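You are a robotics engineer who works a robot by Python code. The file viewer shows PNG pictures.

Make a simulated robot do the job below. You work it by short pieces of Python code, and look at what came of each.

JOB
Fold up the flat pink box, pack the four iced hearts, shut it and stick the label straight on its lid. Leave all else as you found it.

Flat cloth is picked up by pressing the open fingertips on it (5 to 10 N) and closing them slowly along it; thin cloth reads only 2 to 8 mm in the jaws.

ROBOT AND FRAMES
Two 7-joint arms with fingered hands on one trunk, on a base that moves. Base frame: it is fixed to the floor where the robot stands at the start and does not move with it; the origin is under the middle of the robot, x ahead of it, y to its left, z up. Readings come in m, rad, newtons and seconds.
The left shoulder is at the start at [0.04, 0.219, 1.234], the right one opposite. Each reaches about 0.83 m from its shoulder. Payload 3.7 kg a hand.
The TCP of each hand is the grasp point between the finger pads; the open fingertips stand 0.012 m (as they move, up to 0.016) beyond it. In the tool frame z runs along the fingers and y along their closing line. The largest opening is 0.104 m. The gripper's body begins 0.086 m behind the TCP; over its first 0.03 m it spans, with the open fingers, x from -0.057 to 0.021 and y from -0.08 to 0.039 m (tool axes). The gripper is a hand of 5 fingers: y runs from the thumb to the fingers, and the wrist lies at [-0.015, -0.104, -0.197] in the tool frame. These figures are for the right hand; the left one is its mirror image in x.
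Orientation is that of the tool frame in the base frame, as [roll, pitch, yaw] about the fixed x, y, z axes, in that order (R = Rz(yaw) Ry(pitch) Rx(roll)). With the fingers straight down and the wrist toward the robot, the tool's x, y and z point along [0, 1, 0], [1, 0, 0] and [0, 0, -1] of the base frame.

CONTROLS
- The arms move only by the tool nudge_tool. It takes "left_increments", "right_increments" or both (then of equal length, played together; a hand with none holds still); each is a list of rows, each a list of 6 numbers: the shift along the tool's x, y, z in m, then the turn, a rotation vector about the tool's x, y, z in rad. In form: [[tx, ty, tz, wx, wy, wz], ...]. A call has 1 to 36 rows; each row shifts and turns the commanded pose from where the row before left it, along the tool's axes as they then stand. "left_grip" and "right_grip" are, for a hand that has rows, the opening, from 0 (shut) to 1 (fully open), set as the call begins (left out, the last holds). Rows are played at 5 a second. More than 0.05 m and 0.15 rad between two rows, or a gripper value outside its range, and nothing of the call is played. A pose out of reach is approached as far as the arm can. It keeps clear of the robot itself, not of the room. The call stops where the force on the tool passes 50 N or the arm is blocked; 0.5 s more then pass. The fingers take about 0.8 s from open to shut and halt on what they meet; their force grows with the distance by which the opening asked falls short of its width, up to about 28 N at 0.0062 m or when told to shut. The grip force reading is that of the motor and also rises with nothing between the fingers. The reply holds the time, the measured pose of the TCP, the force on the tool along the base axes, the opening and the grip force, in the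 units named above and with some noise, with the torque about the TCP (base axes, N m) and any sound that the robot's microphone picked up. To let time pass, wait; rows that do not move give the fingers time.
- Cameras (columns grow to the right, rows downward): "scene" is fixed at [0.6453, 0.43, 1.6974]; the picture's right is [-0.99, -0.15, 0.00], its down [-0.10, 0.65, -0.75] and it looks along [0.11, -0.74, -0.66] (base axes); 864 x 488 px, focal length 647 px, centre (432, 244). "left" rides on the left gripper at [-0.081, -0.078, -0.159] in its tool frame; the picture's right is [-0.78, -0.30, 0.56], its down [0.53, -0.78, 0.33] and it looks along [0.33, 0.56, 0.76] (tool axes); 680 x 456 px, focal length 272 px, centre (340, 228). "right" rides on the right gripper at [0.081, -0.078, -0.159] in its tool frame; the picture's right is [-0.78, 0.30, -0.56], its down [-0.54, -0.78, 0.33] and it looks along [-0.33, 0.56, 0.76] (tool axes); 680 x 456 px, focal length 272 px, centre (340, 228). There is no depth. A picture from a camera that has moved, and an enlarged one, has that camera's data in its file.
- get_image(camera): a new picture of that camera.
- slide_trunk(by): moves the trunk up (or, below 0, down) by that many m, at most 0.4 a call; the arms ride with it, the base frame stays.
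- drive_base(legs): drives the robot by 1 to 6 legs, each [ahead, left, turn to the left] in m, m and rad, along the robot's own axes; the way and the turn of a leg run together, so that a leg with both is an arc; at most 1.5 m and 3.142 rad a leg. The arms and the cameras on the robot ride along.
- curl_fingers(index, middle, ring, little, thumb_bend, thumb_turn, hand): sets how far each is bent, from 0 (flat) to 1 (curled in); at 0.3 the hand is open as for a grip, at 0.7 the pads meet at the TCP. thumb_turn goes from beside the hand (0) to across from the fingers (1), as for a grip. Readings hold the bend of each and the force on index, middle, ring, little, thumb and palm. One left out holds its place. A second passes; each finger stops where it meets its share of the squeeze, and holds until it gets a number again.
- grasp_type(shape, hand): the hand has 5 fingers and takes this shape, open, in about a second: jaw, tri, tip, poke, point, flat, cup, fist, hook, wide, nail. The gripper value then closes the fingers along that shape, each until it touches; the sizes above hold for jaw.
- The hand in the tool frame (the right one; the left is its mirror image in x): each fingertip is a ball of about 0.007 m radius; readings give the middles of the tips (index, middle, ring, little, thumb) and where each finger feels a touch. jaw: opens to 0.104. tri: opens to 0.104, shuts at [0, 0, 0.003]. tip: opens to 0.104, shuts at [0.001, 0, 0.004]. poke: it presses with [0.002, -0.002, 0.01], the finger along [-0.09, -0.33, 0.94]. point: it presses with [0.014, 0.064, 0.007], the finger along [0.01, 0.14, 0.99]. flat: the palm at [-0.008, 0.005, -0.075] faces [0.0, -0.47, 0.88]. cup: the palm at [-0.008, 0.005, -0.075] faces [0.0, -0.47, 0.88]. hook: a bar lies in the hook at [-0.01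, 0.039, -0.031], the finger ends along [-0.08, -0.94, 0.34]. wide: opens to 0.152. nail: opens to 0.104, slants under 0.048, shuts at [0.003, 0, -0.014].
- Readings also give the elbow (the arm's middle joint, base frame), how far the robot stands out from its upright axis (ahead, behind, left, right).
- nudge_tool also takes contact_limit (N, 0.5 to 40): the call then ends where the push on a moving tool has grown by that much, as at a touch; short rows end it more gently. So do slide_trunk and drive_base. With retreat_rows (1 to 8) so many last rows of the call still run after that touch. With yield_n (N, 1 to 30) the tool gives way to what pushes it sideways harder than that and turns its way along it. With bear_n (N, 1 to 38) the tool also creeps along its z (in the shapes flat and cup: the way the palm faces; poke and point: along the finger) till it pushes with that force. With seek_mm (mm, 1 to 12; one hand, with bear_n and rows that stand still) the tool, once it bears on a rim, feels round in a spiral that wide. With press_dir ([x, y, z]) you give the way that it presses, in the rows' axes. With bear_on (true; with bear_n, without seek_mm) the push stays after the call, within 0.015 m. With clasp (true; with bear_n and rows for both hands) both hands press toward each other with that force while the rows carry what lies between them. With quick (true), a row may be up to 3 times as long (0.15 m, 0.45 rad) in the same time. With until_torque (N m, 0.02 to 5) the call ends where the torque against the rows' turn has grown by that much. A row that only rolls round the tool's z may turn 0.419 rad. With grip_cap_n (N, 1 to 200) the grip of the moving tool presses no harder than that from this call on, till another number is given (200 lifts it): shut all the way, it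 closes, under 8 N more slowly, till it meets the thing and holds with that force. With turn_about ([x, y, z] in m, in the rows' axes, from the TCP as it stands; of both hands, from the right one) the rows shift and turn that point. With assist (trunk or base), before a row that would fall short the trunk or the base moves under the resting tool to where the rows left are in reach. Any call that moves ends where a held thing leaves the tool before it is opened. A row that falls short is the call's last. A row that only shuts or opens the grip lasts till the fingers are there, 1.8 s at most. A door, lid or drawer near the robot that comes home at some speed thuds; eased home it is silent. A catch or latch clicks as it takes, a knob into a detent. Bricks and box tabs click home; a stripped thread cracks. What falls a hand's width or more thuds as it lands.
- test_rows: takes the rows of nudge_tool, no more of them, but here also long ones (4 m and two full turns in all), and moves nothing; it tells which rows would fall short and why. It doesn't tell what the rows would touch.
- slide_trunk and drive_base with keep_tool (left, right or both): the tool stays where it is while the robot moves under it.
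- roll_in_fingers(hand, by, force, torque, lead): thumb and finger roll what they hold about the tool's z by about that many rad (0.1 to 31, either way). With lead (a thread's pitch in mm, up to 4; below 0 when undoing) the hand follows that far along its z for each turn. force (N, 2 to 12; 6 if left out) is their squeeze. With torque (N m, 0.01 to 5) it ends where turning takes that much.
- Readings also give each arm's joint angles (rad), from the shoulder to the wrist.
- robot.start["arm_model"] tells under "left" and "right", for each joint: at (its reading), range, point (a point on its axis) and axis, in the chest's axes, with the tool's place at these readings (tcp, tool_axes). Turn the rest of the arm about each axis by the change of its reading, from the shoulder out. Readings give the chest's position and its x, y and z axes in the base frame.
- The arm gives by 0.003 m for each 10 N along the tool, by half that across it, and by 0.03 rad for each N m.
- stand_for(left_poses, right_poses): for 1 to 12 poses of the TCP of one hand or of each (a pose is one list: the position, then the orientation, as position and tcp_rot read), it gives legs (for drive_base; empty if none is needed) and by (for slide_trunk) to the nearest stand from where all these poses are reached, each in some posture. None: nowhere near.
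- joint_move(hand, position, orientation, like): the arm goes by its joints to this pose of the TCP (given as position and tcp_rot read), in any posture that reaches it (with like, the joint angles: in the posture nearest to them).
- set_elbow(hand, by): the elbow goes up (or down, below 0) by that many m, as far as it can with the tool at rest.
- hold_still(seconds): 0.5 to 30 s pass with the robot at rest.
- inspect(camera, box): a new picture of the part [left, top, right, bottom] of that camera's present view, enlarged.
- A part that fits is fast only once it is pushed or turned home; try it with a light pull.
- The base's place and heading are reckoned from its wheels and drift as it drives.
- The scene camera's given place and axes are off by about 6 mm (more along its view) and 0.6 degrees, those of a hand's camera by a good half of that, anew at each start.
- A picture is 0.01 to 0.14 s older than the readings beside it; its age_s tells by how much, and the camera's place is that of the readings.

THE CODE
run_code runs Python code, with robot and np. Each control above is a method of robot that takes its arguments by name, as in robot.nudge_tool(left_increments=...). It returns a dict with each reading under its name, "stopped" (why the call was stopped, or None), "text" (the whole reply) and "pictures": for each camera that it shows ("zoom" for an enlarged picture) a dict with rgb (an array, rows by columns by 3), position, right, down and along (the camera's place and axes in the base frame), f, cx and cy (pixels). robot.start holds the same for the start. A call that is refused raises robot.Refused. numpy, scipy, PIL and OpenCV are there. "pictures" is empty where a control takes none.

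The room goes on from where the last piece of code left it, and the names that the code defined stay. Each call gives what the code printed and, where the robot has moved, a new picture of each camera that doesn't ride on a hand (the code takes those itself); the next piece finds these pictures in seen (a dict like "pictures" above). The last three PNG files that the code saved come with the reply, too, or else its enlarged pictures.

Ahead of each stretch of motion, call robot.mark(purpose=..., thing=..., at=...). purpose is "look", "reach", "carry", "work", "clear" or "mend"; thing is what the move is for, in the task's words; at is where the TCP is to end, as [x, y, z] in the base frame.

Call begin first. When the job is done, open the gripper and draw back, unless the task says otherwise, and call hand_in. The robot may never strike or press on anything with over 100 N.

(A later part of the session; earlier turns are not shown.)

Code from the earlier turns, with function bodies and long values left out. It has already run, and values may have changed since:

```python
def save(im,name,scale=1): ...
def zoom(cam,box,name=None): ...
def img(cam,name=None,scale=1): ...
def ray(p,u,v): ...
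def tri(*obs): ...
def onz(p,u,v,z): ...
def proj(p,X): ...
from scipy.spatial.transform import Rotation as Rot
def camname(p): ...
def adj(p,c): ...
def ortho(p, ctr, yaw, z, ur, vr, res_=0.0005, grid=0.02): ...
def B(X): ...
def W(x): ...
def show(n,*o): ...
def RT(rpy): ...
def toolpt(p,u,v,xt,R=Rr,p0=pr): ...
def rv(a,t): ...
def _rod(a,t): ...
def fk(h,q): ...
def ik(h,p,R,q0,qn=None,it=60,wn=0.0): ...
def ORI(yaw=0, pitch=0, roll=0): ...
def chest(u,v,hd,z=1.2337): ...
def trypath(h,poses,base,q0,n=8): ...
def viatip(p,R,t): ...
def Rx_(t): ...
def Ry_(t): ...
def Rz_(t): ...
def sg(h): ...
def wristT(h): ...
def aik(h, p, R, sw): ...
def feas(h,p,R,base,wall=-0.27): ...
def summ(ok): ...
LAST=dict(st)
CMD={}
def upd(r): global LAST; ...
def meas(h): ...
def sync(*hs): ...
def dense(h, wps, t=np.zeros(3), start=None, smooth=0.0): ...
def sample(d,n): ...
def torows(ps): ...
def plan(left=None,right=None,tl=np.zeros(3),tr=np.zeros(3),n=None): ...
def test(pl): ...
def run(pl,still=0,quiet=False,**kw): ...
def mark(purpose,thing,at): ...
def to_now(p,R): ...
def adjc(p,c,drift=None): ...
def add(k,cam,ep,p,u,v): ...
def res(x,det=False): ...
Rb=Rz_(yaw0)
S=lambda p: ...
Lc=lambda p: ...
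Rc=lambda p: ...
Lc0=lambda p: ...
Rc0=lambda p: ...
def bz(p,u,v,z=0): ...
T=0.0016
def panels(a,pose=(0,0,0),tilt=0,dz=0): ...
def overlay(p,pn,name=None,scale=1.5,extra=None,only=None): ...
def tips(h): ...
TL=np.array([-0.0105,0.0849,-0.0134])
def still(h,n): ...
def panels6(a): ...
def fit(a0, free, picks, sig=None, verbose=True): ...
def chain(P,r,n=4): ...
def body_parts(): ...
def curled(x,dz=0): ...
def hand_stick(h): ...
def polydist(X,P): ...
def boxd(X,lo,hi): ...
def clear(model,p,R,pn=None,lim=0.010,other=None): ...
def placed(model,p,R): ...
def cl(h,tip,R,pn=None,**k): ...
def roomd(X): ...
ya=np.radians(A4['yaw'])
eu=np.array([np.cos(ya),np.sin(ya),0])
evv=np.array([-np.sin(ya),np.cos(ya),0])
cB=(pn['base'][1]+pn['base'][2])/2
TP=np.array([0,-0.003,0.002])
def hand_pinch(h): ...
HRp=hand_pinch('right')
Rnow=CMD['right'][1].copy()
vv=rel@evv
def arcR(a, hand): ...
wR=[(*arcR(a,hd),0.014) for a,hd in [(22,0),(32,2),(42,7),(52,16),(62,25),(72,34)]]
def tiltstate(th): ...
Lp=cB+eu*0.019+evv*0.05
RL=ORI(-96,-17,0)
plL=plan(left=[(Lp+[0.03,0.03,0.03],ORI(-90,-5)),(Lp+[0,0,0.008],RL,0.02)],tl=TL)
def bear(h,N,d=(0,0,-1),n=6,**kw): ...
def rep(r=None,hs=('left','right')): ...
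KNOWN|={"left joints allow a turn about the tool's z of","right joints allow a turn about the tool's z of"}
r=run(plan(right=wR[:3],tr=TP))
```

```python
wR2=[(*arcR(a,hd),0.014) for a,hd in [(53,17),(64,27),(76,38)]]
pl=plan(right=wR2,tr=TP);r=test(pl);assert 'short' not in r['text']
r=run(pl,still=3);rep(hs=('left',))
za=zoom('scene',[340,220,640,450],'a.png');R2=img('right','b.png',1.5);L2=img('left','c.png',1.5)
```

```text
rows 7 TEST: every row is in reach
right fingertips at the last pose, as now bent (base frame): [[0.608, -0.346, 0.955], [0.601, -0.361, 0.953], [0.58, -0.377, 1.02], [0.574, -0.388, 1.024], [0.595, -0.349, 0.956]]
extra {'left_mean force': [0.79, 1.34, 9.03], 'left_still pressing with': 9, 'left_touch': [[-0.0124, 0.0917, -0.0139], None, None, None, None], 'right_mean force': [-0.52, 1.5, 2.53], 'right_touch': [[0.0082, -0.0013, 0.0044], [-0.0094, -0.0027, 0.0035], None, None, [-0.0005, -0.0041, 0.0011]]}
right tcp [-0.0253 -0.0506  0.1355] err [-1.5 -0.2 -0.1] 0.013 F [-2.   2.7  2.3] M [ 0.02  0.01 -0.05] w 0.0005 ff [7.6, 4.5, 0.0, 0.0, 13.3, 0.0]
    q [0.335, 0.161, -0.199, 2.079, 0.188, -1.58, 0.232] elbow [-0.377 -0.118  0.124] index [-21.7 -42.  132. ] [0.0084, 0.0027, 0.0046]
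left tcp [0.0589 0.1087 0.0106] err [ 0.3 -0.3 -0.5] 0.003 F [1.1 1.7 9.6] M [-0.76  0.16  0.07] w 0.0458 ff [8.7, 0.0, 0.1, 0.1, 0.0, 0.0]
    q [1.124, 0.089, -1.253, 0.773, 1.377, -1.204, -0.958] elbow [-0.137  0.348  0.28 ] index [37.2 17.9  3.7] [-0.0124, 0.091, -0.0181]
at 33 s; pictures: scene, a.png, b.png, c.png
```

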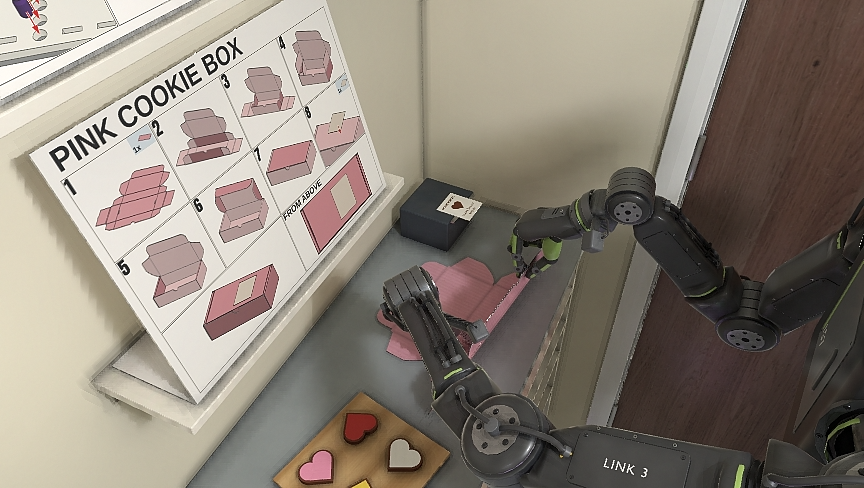

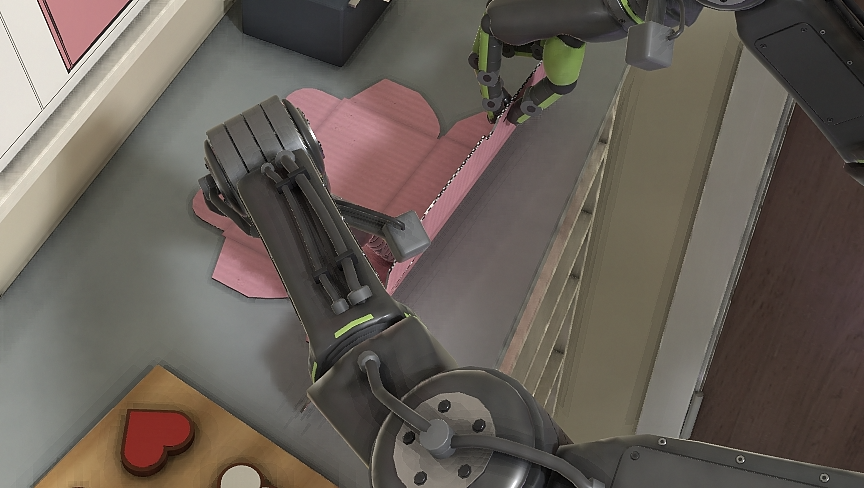

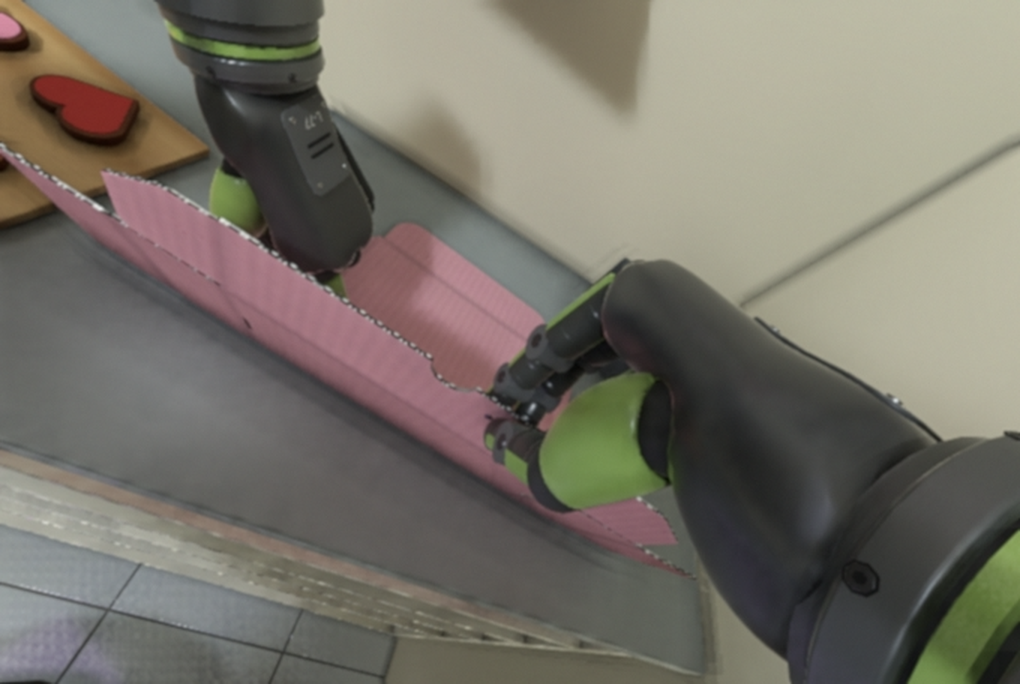

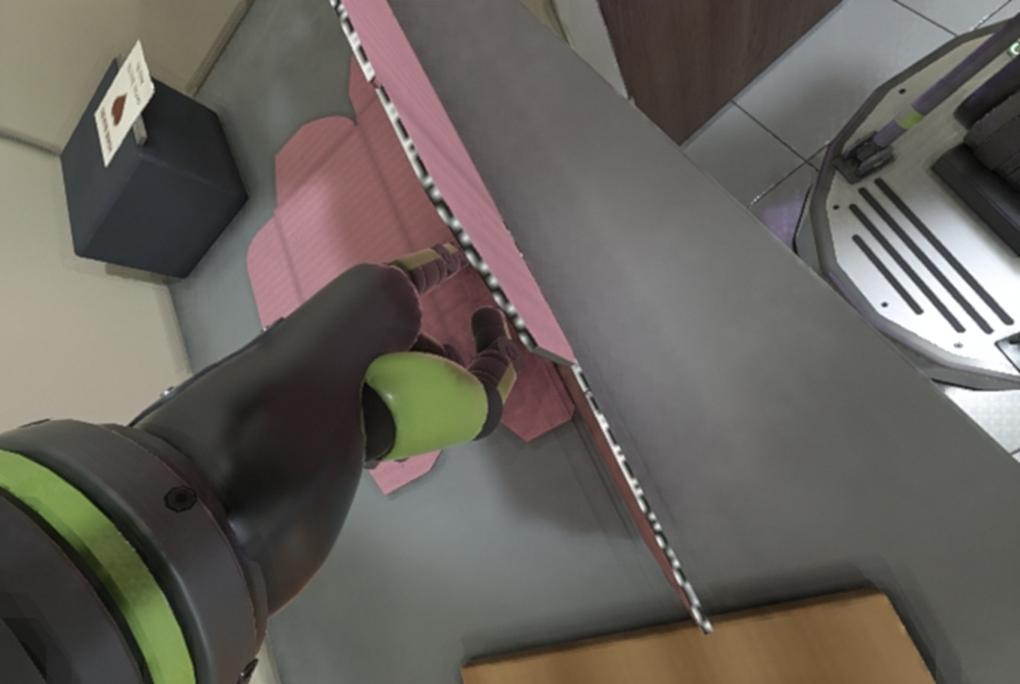

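```python
TL=np.array([-0.0105,0.091,-0.018]);TR=TL*[-1,1,1]
def hand_stick(h,tip=(0.0105,0.091,-0.018)):
    d=body_parts();M=np.array([0.010,0.028,-0.076]);t=np.array(tip);e=t-M;nn=np.array([0,e[2],-e[1]])/np.linalg.norm(e)
    ch=chain([M,M+e*0.52+nn*0.002,M+e*0.81+nn*0.0015,t],[0.011,0.0095,0.0085,0.007],4)
    d['shaft']=ch[:-3];d['tip']=ch[-3:]
    d['thumb']=chain([(0.005,-0.033,-0.080),(0.015,-0.015,-0.040),(0.018,0.010,-0.022),(0.018,0.031,-0.027)],[0.018,0.012,0.0095,0.0075])
    d['fist']=np.vstack([curled(-0.011),curled(-0.028,-0.003),curled(-0.044,-0.010)])
    if h=='left':
        for k in d: d[k]=d[k]*[-1,1,1,1]
    return d
HL=hand_stick('left');HR=hand_stick('right')
def poseR(th,al,hand,f):
    c=cB*(1-f)+np.array([0.0005,0,-T/2])*f;Y=Rz_(-ya*f);e=Y@eu
    t,a=np.radians(th),np.radians(al)
    p=c+(Y@evv)*vv-e*(0.101*np.cos(t)+0.039*np.cos(a))+[0,0,0.101*np.sin(t)+0.039*np.sin(a)]
    return p,Y@rv(evv,np.radians(hand-45))@Rnow
print(poseR(73.5,83,83,0)[0],CMD['right'][0]+CMD['right'][1]@TP)
wa=[(*poseR(62,70,71,0),0.018),(*poseR(50,57,59,0),0.018)]
wc=[(*poseR(46,53,55,1),0.008),(*poseR(35,56,67,1),0.013),(*poseR(20,62,79,1),0.013),(*poseR(8,72,90,1),0.012),(*poseR(1,87,105,1),0.008)]
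wl=[([0.040,0.025,0.03],ORI(-96,-14),0.02),([0.058,0.178,0.036],ORI(-95,5))]
pnA=panels6(tiltstate(50))
for p,R in sample(dense('left',wl,TL),8): print(clear(HL,p,R,pnA,lim=0.008))
r=test(plan(right=wa+wc,tr=TP));r=test(plan(left=wl,tl=TL))
```

```text
[-0.0265 -0.0502  0.1348] [-0.0265 -0.0502  0.1333]
tip-B:-4 tip-table:-2 shaft-B:6








rows 20 TEST: every row is in reach
right fingertips at the last pose, as now bent (base frame): [[0.539, -0.308, 0.859], [0.534, -0.325, 0.857], [0.54, -0.351, 0.924], [0.537, -0.363, 0.927], [0.528, -0.314, 0.864]]
rows 6 TEST: every row is in reach
left fingertips at the last pose, as now bent (base frame): [[0.746, -0.156, 0.856], [0.803, -0.071, 0.888], [0.819, -0.074, 0.893], [0.83, -0.078, 0.898], [0.763, -0.098, 0.861]]
at 33 s; pictures: scene
```

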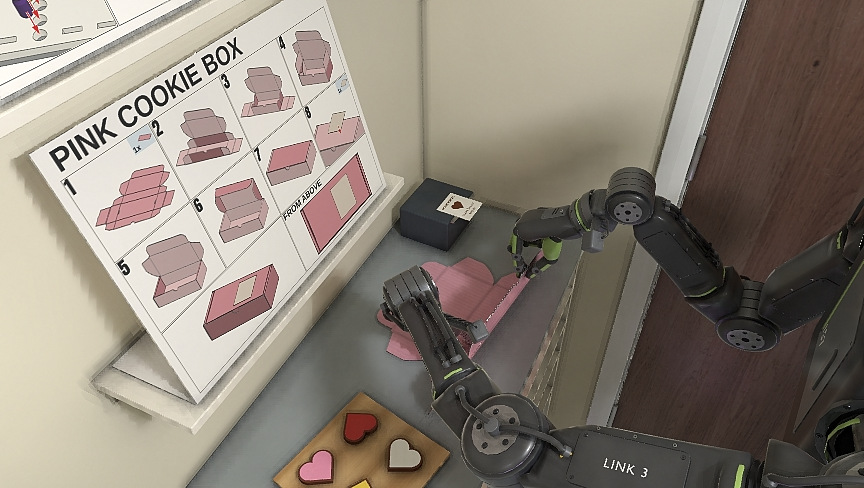

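```python
mark('work','base of the pink box (lay it down square)',wc[-1][0])
r=run(plan(right=wa,tr=TP),quiet=True)
sync('left')
r=run(plan(left=wl,tl=TL),quiet=True)
r=run(plan(right=wc[:1],tr=TP),quiet=True);rep(r)
za=zoom('scene',[340,220,640,450],'a.png');R2=img('right','b.png',1.5);L2=img('left','c.png',1.5)
```

```text
extra {'left_still pressing with': 9, 'left_touch': [[-0.0138, 0.0924, -0.0139], None, None, None, None], 'right_touch': [[0.0093, -0.0015, 0.0039], [-0.0096, -0.0017, 0.0038], None, None, [-0.0001, -0.0028, 0.0014]]}
extra {'right_touch': [[0.0093, -0.0008, 0.0041], [-0.0078, -0.0021, 0.0042], None, None, [-0.0002, -0.0028, 0.0013]]}
extra {'right_touch': [[0.0085, -0.0003, 0.0039], [-0.0075, -0.0026, 0.0036], None, None, [0.0005, -0.0048, 0.0009]]}
left tcp [0.0781 0.2671 0.0093] err [ 1.9  1.2 -0.9] 0.024 F [-0.4  0.5  0.2] M [-0.02  0.02 -0.01] w 0.0437 ff [0.1, 0.0, 0.0, 0.0, 0.0, 0.1]
    q [0.956, 0.506, -0.991, 0.895, 1.716, -1.241, -1.41] elbow [-0.167  0.483  0.258] index [ 57.6 181.6  29. ] [-0.0133, 0.088, -0.0141]
right tcp [-0.0918 -0.0364  0.1064] err [ 0.  -1.4  0. ] 0.011 F [-0.3 -0.3 -0.2] M [ 0.   -0.01 -0.04] w 0.0 ff [7.8, 5.1, 0.1, 0.0, 12.8, 0.0]
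    q [-0.244, 0.408, -0.243, 2.293, 0.063, -0.675, 0.3] elbow [-0.559 -0.166  0.124] index [-88.1 -25.9 105.5] [0.0099, 0.0035, 0.0039]
at 39 s; pictures: scene, a.png, b.png, c.png
```

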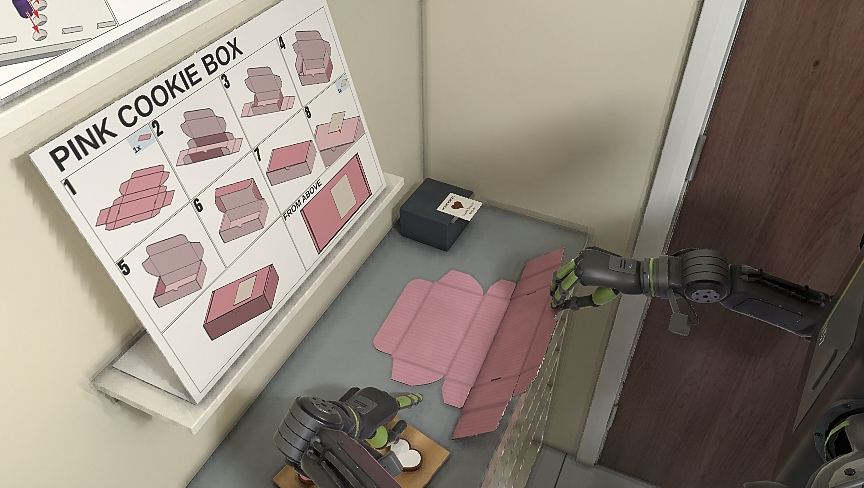

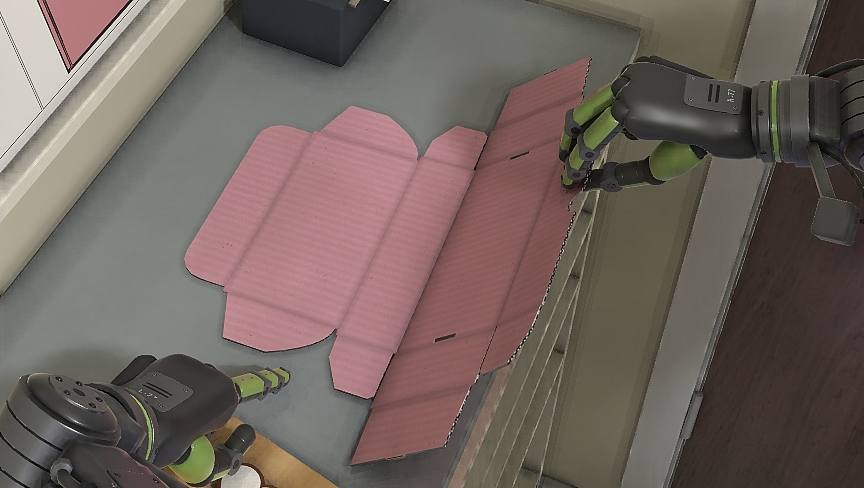

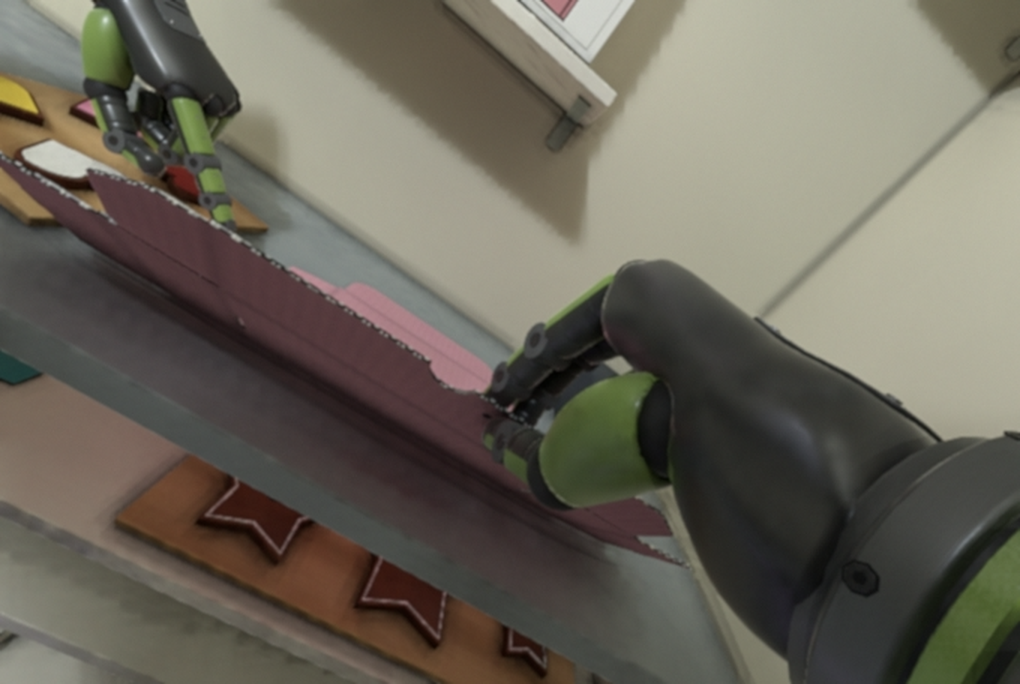

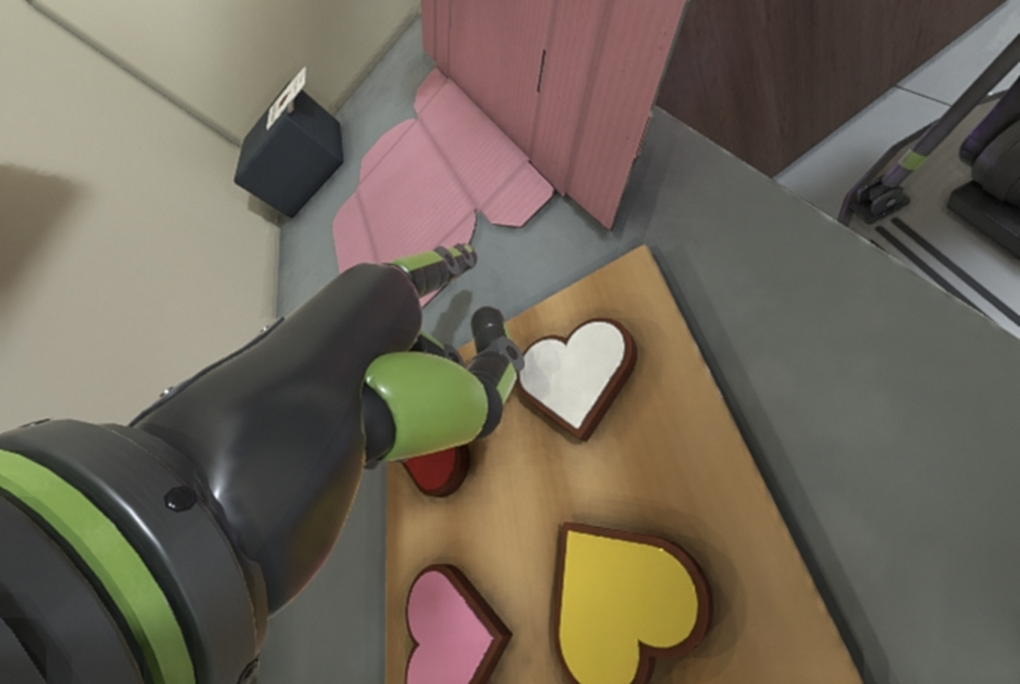

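```python
sync('left')
A5=fit(dict(u=-35,v=0,z=36,tilt=46,yaw=0,F=7,B=48),['u','v','z','roll','tilt','yaw','F','B','lid'],
 [(S(za),1,[('iL',3,446,446),('iL',2,351,464),('iR',2,511,89),('iR',3,591,57),('dL',5,223,337),('dL',4,266,351),('dR',5,352,106),('lid',2,223,288),('eBL',3,334,388),('eFL',3,507,364),('eBR',3,457,126),('base',2,393,353)]),
  (Lc(L2),1.5,[('iL',2,611,229),('eBL',3,521,226),('base',2,530,161)]),
  (Rc(R2),1.5,[('eFL',3,90,169)])])
pn=panels6(A5)
for k in('F','base','tuck'): print(k,np.round(pn[k]*1000).tolist())
overlay(S(za),pn,'a.png');overlay(Rc(R2),pn,'b.png')
```

```text
resid mm iR 2 [2.3 0.7]
  resid mm iR 3 [ 2.5 -0.2]
  resid mm dL 4 [-2.9  0.2]
  resid mm base 2 [ 0.5 -2. ]
fit {'u': '-34.8±0.6', 'v': '1.4±0.6', 'z': '39.0±0.8', 'roll': '-0.3±0.2', 'tilt': '43.8±0.7', 'yaw': '2.5±0.3', 'F': '7.6±2.9', 'B': '38.5±2.3', 'lid': '5.8±3.0'} rms 0.97
F [[-67.0, -104.0, 74.0], [-77.0, 103.0, 73.0], [-108.0, 102.0, 112.0], [-98.0, -105.0, 113.0]]
base [[-67.0, -106.0, 74.0], [6.0, -102.0, 4.0], [-4.0, 108.0, 3.0], [-77.0, 105.0, 73.0]]
tuck [[155.0, -84.0, 0.0], [146.0, 104.0, -0.0], [171.0, 105.0, -0.0], [186.0, 100.0, -0.0], [193.0, 86.0, 0.0], [200.0, -62.0, 1.0], [194.0, -76.0, 1.0], [180.0, -83.0, 0.0]]
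at 39 s; pictures: a.png, b.png
```

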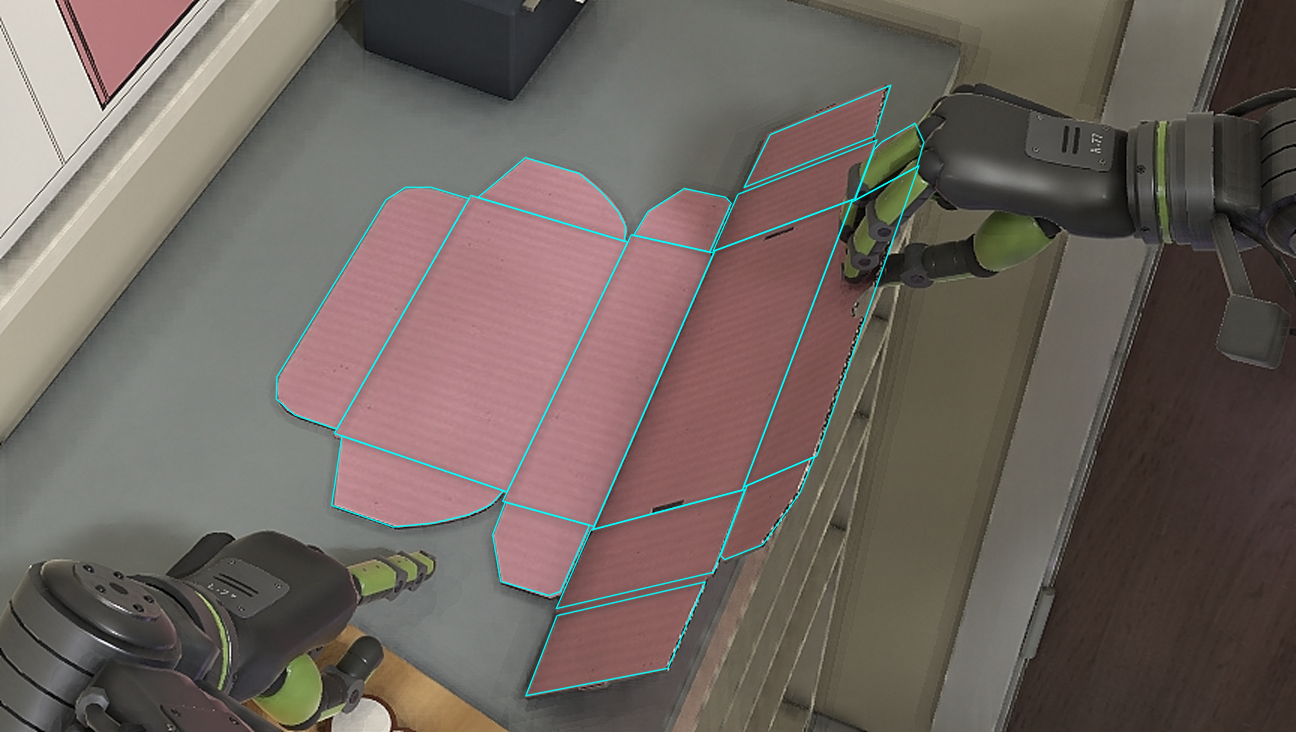

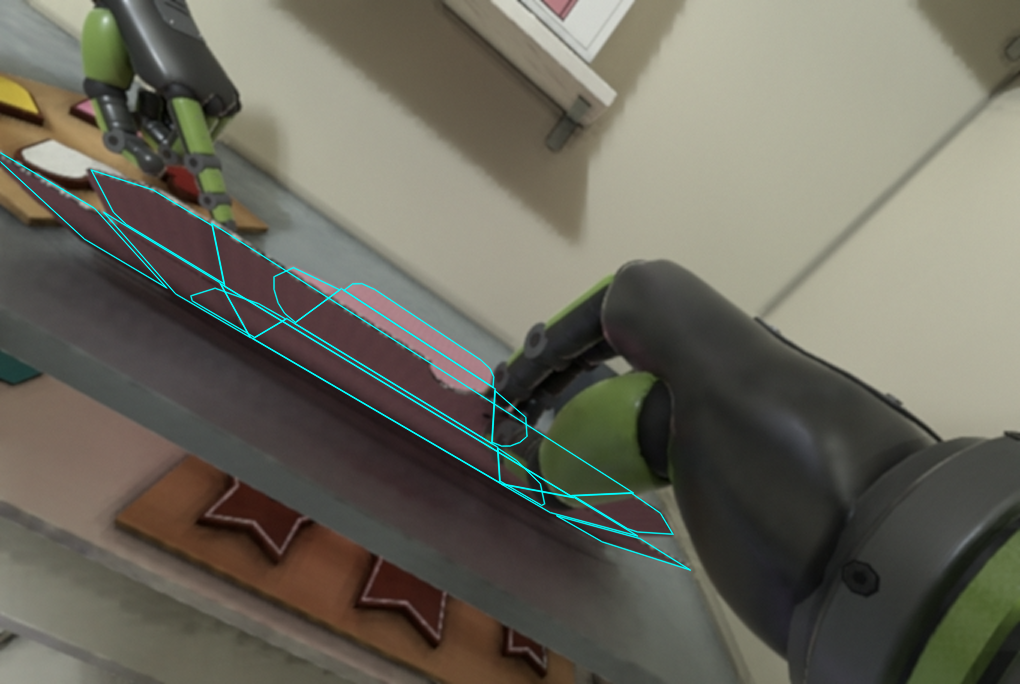

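```python
Yc=Rz_(np.radians(-2))
wd=[(p+[0,0,0.001],Yc@R,s_) for p,R,s_ in wc[1:]]
pl=plan(right=wd,tr=TP);r=test(pl);assert 'short' not in r['text']
mark('work','front wall of the pink box',wd[-1][0])
r=run(pl,still=3,grip_cap_n=22)
za=zoom('scene',[340,220,640,450],'a.png');R2=img('right','b.png',1.5);L2=img('left','c.png',1.5)
```

```text
rows 13 TEST: every row is in reach
right fingertips at the last pose, as now bent (base frame): [[0.539, -0.308, 0.86], [0.535, -0.325, 0.858], [0.538, -0.352, 0.925], [0.536, -0.364, 0.929], [0.527, -0.314, 0.865]]
extra {'left_mean force': [0.26, -0.18, 0.04], 'right_mean force': [0.21, 0.28, 0.55], 'right_touch': [[0.0102, -0.0039, 0.0042], [-0.0054, -0.0026, 0.0055], None, None, [0.0027, -0.006, 0.0008]]}
right tcp [-0.0985 -0.0356  0.0427] err [ 0.6 -0.4  0.6] 0.012 F [-0.3 -0.2  0.9] M [-0.03 -0.12  0.05] w 0.0 ff [9.7, 12.0, 0.0, 0.0, 21.7, 0.0]
    q [0.279, 0.328, -0.34, 1.97, 0.443, -1.676, 0.34] elbow [-0.402 -0.167  0.128] index [-100.1  -25.5   41.6] [0.0099, -0.0006, 0.0025]
at 42 s; pictures: scene, a.png, b.png, c.png
```

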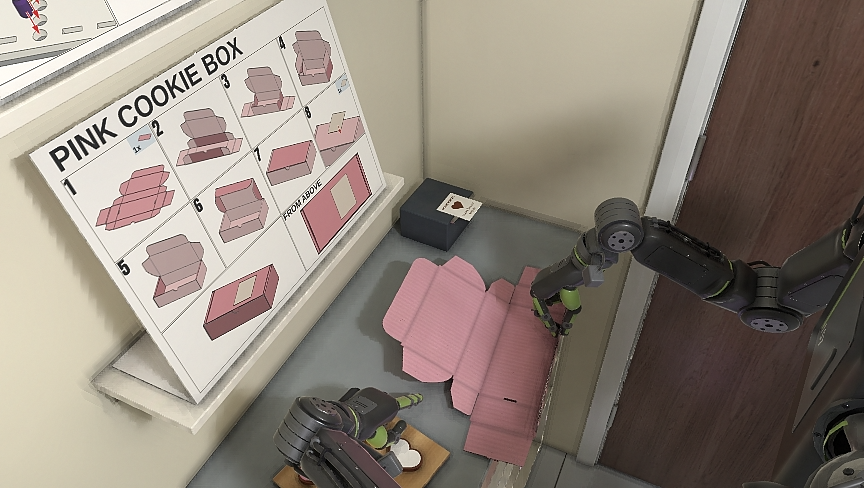

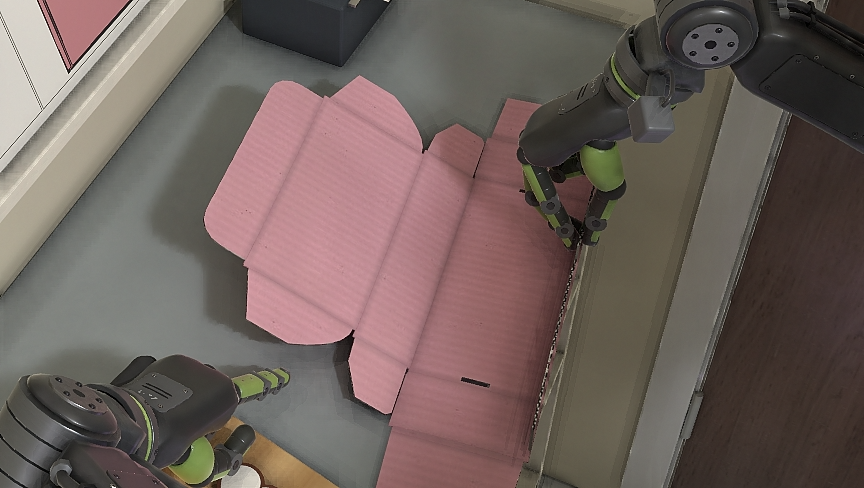

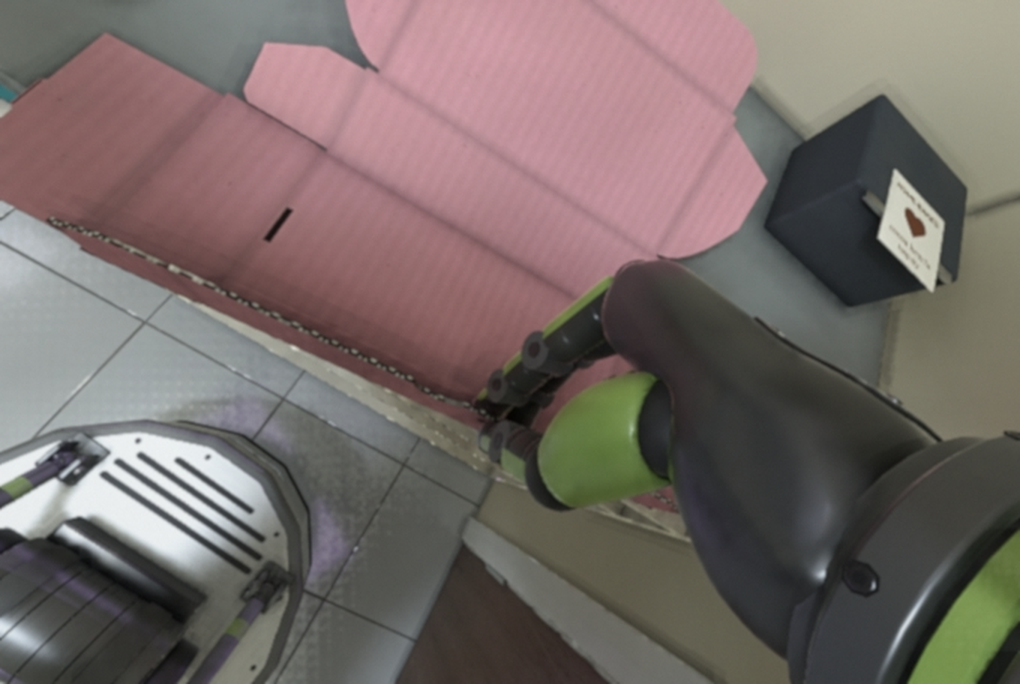

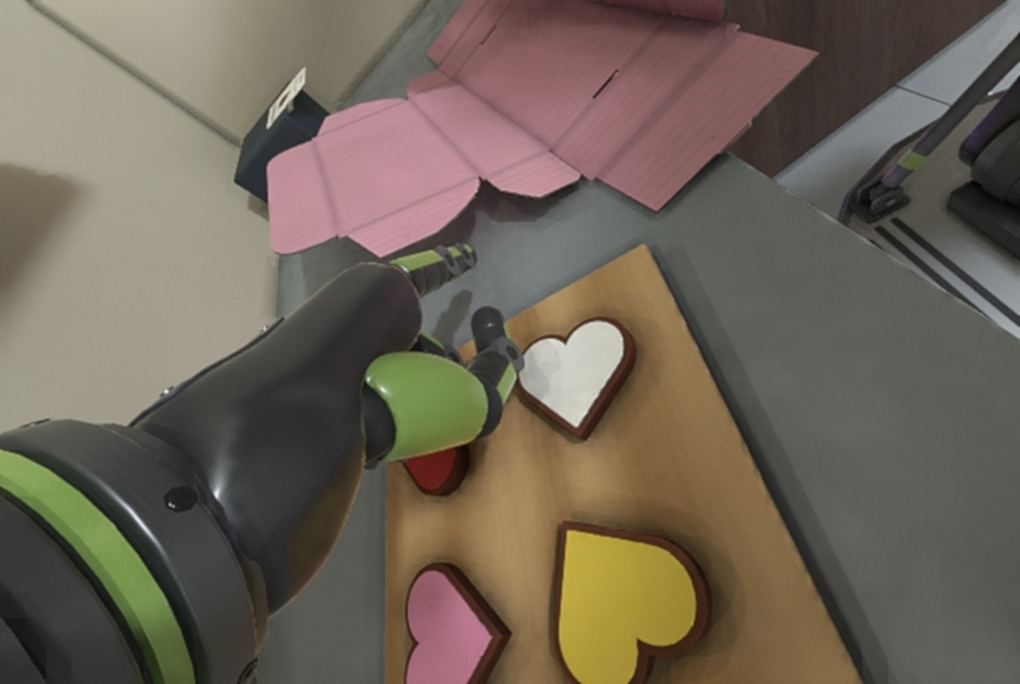

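```python
A6=fit(dict(u=-52,v=0,z=2,tilt=2,yaw=2,F=90,B=25),['u','v','z','roll','tilt','yaw','F','B','lid'],
 [(S(za),1,[('iR',2,507,98),('dL',5,247,319),('dL',4,288,342),('dR',5,359,75),('lid',2,243,263),('eBL',3,354,396),('eBR',3,458,123),('base',2,408,369),('base',1,473,177)]),
  (Lc(L2),1.5,[('iL',2,657,211),('iL',3,819,51),('eBL',3,541,198),('base',2,551,151),('dL',5,379,257)]),
  (Rc(R2),1.5,[('iL',2,105,33),('eBL',3,266,42),('dR',5,767,181),('base',2,326,149),('eFL',3,49,219),('lid',0,657,256)])])
pn=panels6(A6)
for k in('F','base','tuck','dL'): print(k,np.round(pn[k]*1000).tolist())
overlay(S(za),pn,'a.png');overlay(Rc(R2),pn,'b.png')
```

```text
resid mm dL 5 [-2.2 -1.3]
  resid mm dL 4 [-2.2 -0.9]
  resid mm dR 5 [-1.1 -1.7]
  resid mm eBR 3 [-1.8 -1. ]
  resid mm iL 2 [1.7 1.2]
  resid mm base 2 [-2.1  1.4]
fit {'u': '-57.3±0.5', 'v': '6.5±0.5', 'z': '4.8±0.8', 'roll': '-0.1±0.2', 'tilt': '2.6±0.9', 'yaw': '6.1±0.1', 'F': '87.0±2.7', 'B': '29.4±2.7', 'lid': '-2.1±3.2'} rms 1.04
F [[-96.0, -102.0, 6.0], [-118.0, 104.0, 6.0], [-119.0, 104.0, 57.0], [-97.0, -102.0, 57.0]]
base [[-96.0, -104.0, 6.0], [4.0, -93.0, 2.0], [-18.0, 117.0, 1.0], [-119.0, 106.0, 6.0]]
tuck [[138.0, -67.0, 66.0], [118.0, 120.0, 66.0], [140.0, 122.0, 76.0], [153.0, 118.0, 82.0], [161.0, 104.0, 85.0], [176.0, -43.0, 85.0], [172.0, -57.0, 83.0], [160.0, -65.0, 77.0]]
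dL [[29.0, 113.0, 25.0], [31.0, 125.0, 26.0], [37.0, 135.0, 30.0], [49.0, 149.0, 36.0], [64.0, 160.0, 43.0], [96.0, 164.0, 58.0], [113.0, 122.0, 64.0]]
at 42 s; pictures: a.png, b.png
```

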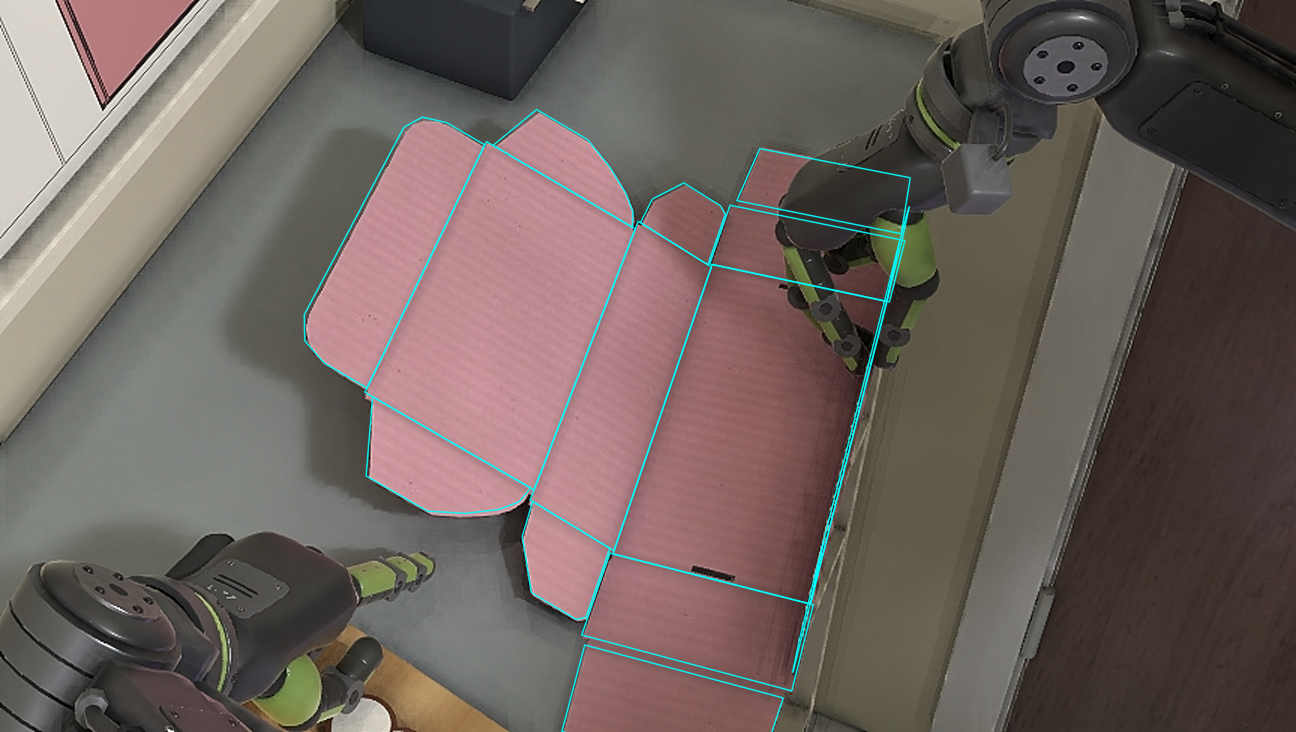

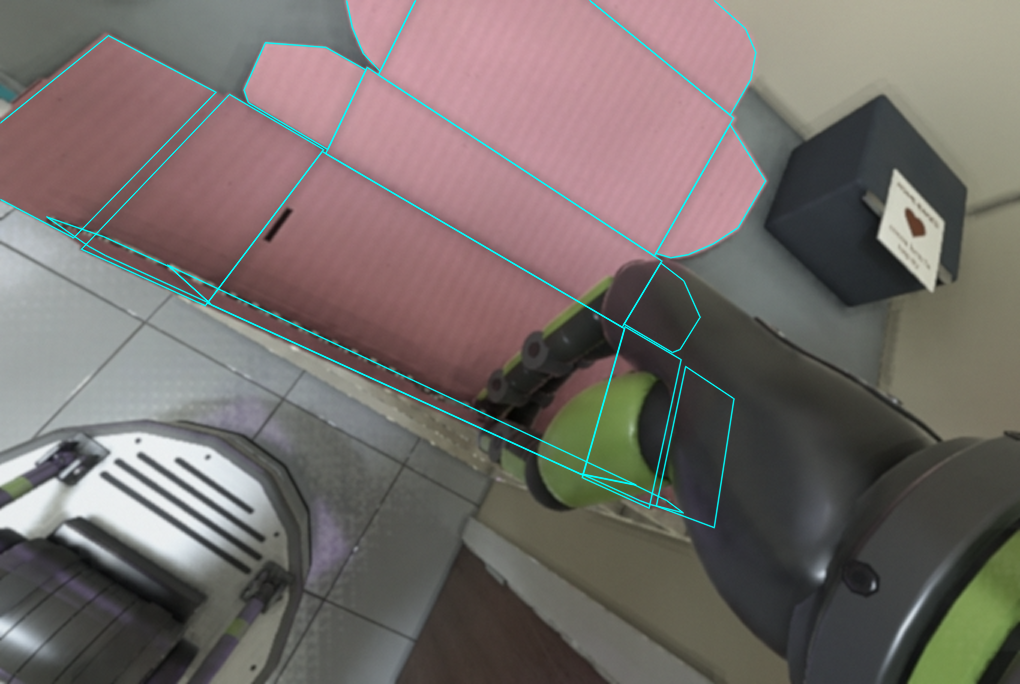

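```python
z0=zoom('scene',[370,240,560,420])
for i in range(12):
    r=upd(robot.hold_still(seconds=0.5))
    print(r['time_s'],np.round(Rb.T@np.array(r['right_moment']),3),np.round(Rb.T@np.array(r['right_contact_force']),2),r['right_fingertips'][0],r['right_fingertips'][4])
z1=zoom('scene',[370,240,560,420])
save(np.clip(128+2*(z1['rgb'].astype(int)-z0['rgb']),0,255).astype(np.uint8),'a.png')
```

```text
42.7 [-0.06  -0.112  0.01 ] [ 0.18 -0.26  0.4 ] [0.0099, -0.0006, 0.0025] [0.002, -0.0101, 0.002]
43.2 [-0.009 -0.107  0.   ] [0.16 0.15 2.3 ] [0.0099, -0.0006, 0.0025] [0.0036, -0.0102, 0.0026]
43.7 [-0.024 -0.059  0.01 ] [ 0.9  -0.56  0.7 ] [0.0098, 0.0014, 0.0029] [0.0031, -0.0098, 0.0019]
44.2 [-0.028 -0.082  0.   ] [ 0.32 -0.01  1.9 ] [0.0111, 0.0011, 0.004] [0.0032, -0.0107, 0.0018]
44.7 [-0.009 -0.107 -0.02 ] [-0.14 -1.61  1.5 ] [0.0111, 0.0011, 0.004] [0.0032, -0.0107, 0.0018]
45.2 [-0.031 -0.104  0.03 ] [0.41 1.06 1.8 ] [0.0111, 0.0011, 0.004] [0.0032, -0.0107, 0.0018]
45.7 [ 0.032 -0.105  0.03 ] [0.41 0.02 0.8 ] [0.0111, 0.0011, 0.004] [0.0032, -0.0107, 0.0018]
46.2 [-0.045 -0.128  0.01 ] [-0.22 -1.01  0.8 ] [0.0111, 0.0011, 0.004] [0.0032, -0.0107, 0.0018]
46.8 [-0.016 -0.12   0.05 ] [0.03 0.95 0.3 ] [0.0111, 0.0011, 0.004] [0.0032, -0.0107, 0.0018]
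47.3 [ 0.007 -0.092  0.   ] [0.04 0.22 1.1 ] [0.0111, 0.0011, 0.004] [0.0032, -0.0107, 0.0018]
47.8 [-0.022 -0.101  0.02 ] [ 0.92 -0.97  0.7 ] [0.0102, 0.0011, 0.0039] [0.0031, -0.0091, 0.0024]
48.3 [-0.028 -0.082  0.02 ] [ 0.78 -0.5   1.4 ] [0.0102, 0.0011, 0.0039] [0.0031, -0.0091, 0.0024]
at 48 s; pictures: scene, a.png
```

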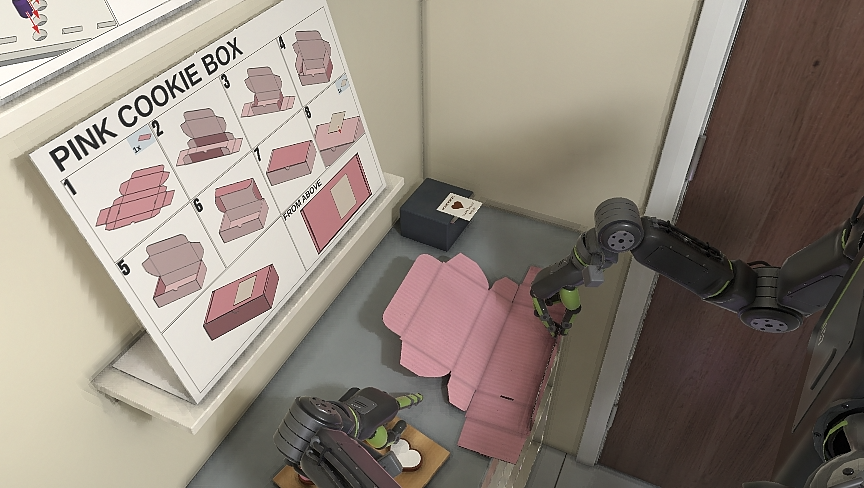

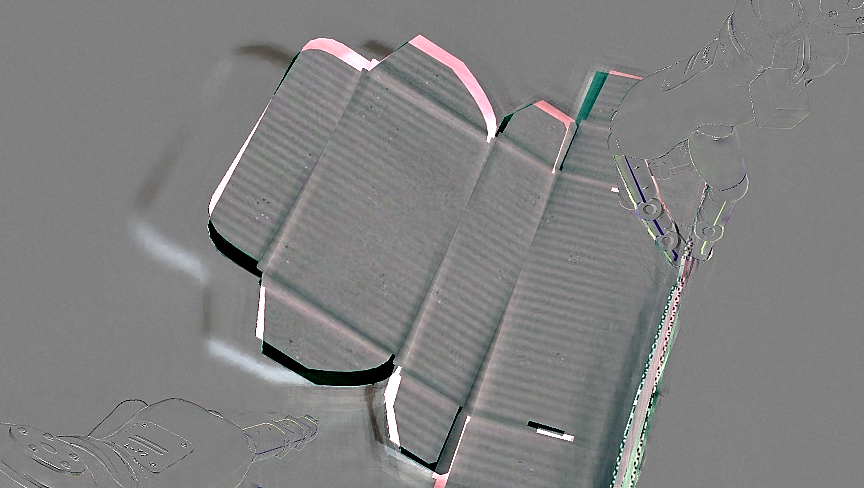

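```python
za=zoom('scene',[350,240,620,470]);R2=img('right');L2=img('left')
A7=dict(A6);A7.update(yaw=3,u=-55,v=4)
pn=panels6(A7)
save(za['rgb'],'a.png');save(R2['rgb'],'b.png',1.5)
```

```text
at 48 s; pictures: a.png, b.png
```

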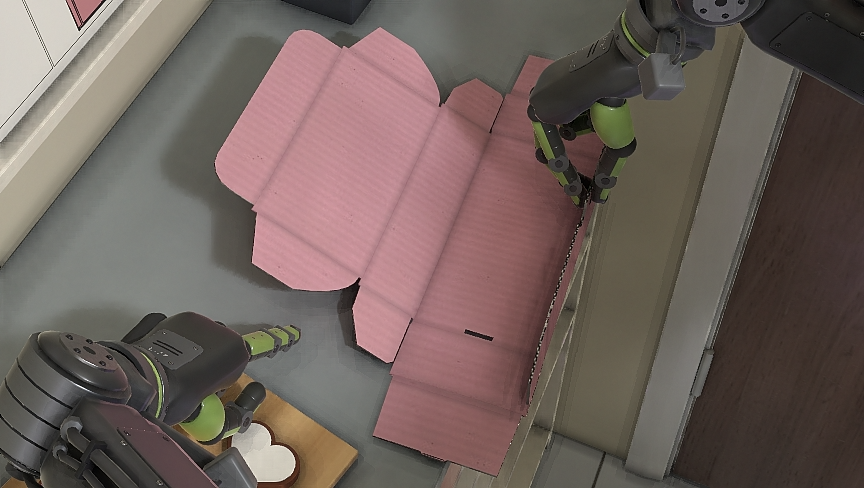

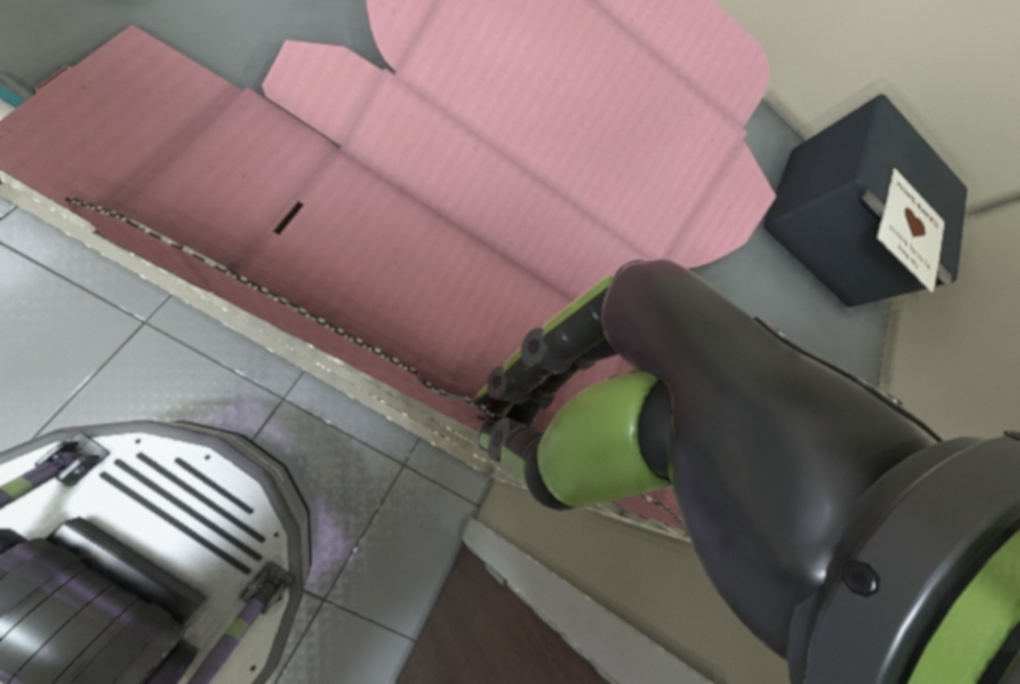

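```python
A7=fit(A7,['u','v','z','roll','tilt','yaw','F','B','lid'],
 [(S(za),1,[('iR',2,528,56),('iL',2,373,435),('iL',3,497,475),('dL',5,252,262),('dR',5,380,27),('lid',2,252,207),('eBL',3,356,343),('eBR',3,476,79),('base',(51,104.5),412,318),('base',(51,-104.5),491,132)]),
  (Rc(R2),1.5,[('iL',2,132,25),('eBL',3,285,40),('dR',5,775,195),('base',(51,104.5),341,146),('eFL',3,68,201),('base',(0,101.3),289,218)])])
pn=panels6(A7)
for k in('F','base'): print(k,np.round(pn[k]*1000).tolist())
print(tips('right'))
Lp=np.array([-0.050+0.020,0.040,0.007]);RL=ORI(-92,-17)
wl=[([0.045,0.185,0.06],ORI(-94,0)),([0.0,0.15,0.07],ORI(-93,-8)),(Lp+[0,0.01,0.03],RL),(Lp+[0,0,0.005],RL,0.015)]
A8=dict(A7);A8.update(u=-50,v=0,yaw=0,z=0,tilt=0,roll=0)
for p,R in sample(dense('left',wl,TL),12): print(clear(HL,p,R,panels6(A8),lim=0.01,other=placed(HRp,*meas('right'))))
r=test(plan(left=wl,tl=TL))
```

```text
resid mm dR 5 [-1.5 -1.8]
  resid mm base (51, 104.5) [-2.1  1.2]
fit {'u': '-56.3±0.4', 'v': '4.6±0.4', 'z': '4.0±0.8', 'roll': '0.0±0.2', 'tilt': '1.2±1.0', 'yaw': '3.3±0.1', 'F': '90.2±2.2', 'B': '26.2±2.6', 'lid': '0.3±3.4'} rms 0.77
F [[-101.0, -102.0, 4.0], [-113.0, 105.0, 4.0], [-111.0, 105.0, 55.0], [-100.0, -102.0, 55.0]]
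base [[-101.0, -104.0, 4.0], [0.0, -98.0, 2.0], [-12.0, 113.0, 2.0], [-113.0, 107.0, 4.0]]
[[-0.0986 -0.0252  0.0398]
 [-0.0973 -0.0415  0.0375]
 [-0.0848 -0.0675  0.104 ]
 [-0.0839 -0.0809  0.1084]
 [-0.1079 -0.033   0.0429]]
thumb-hearts:7











tip-base:5 tip-table:7
rows 8 TEST: every row is in reach
left fingertips at the last pose, as now bent (base frame): [[0.62, -0.259, 0.831], [0.667, -0.192, 0.9], [0.682, -0.196, 0.905], [0.693, -0.201, 0.91], [0.632, -0.21, 0.86]]
at 48 s; pictures: scene
```

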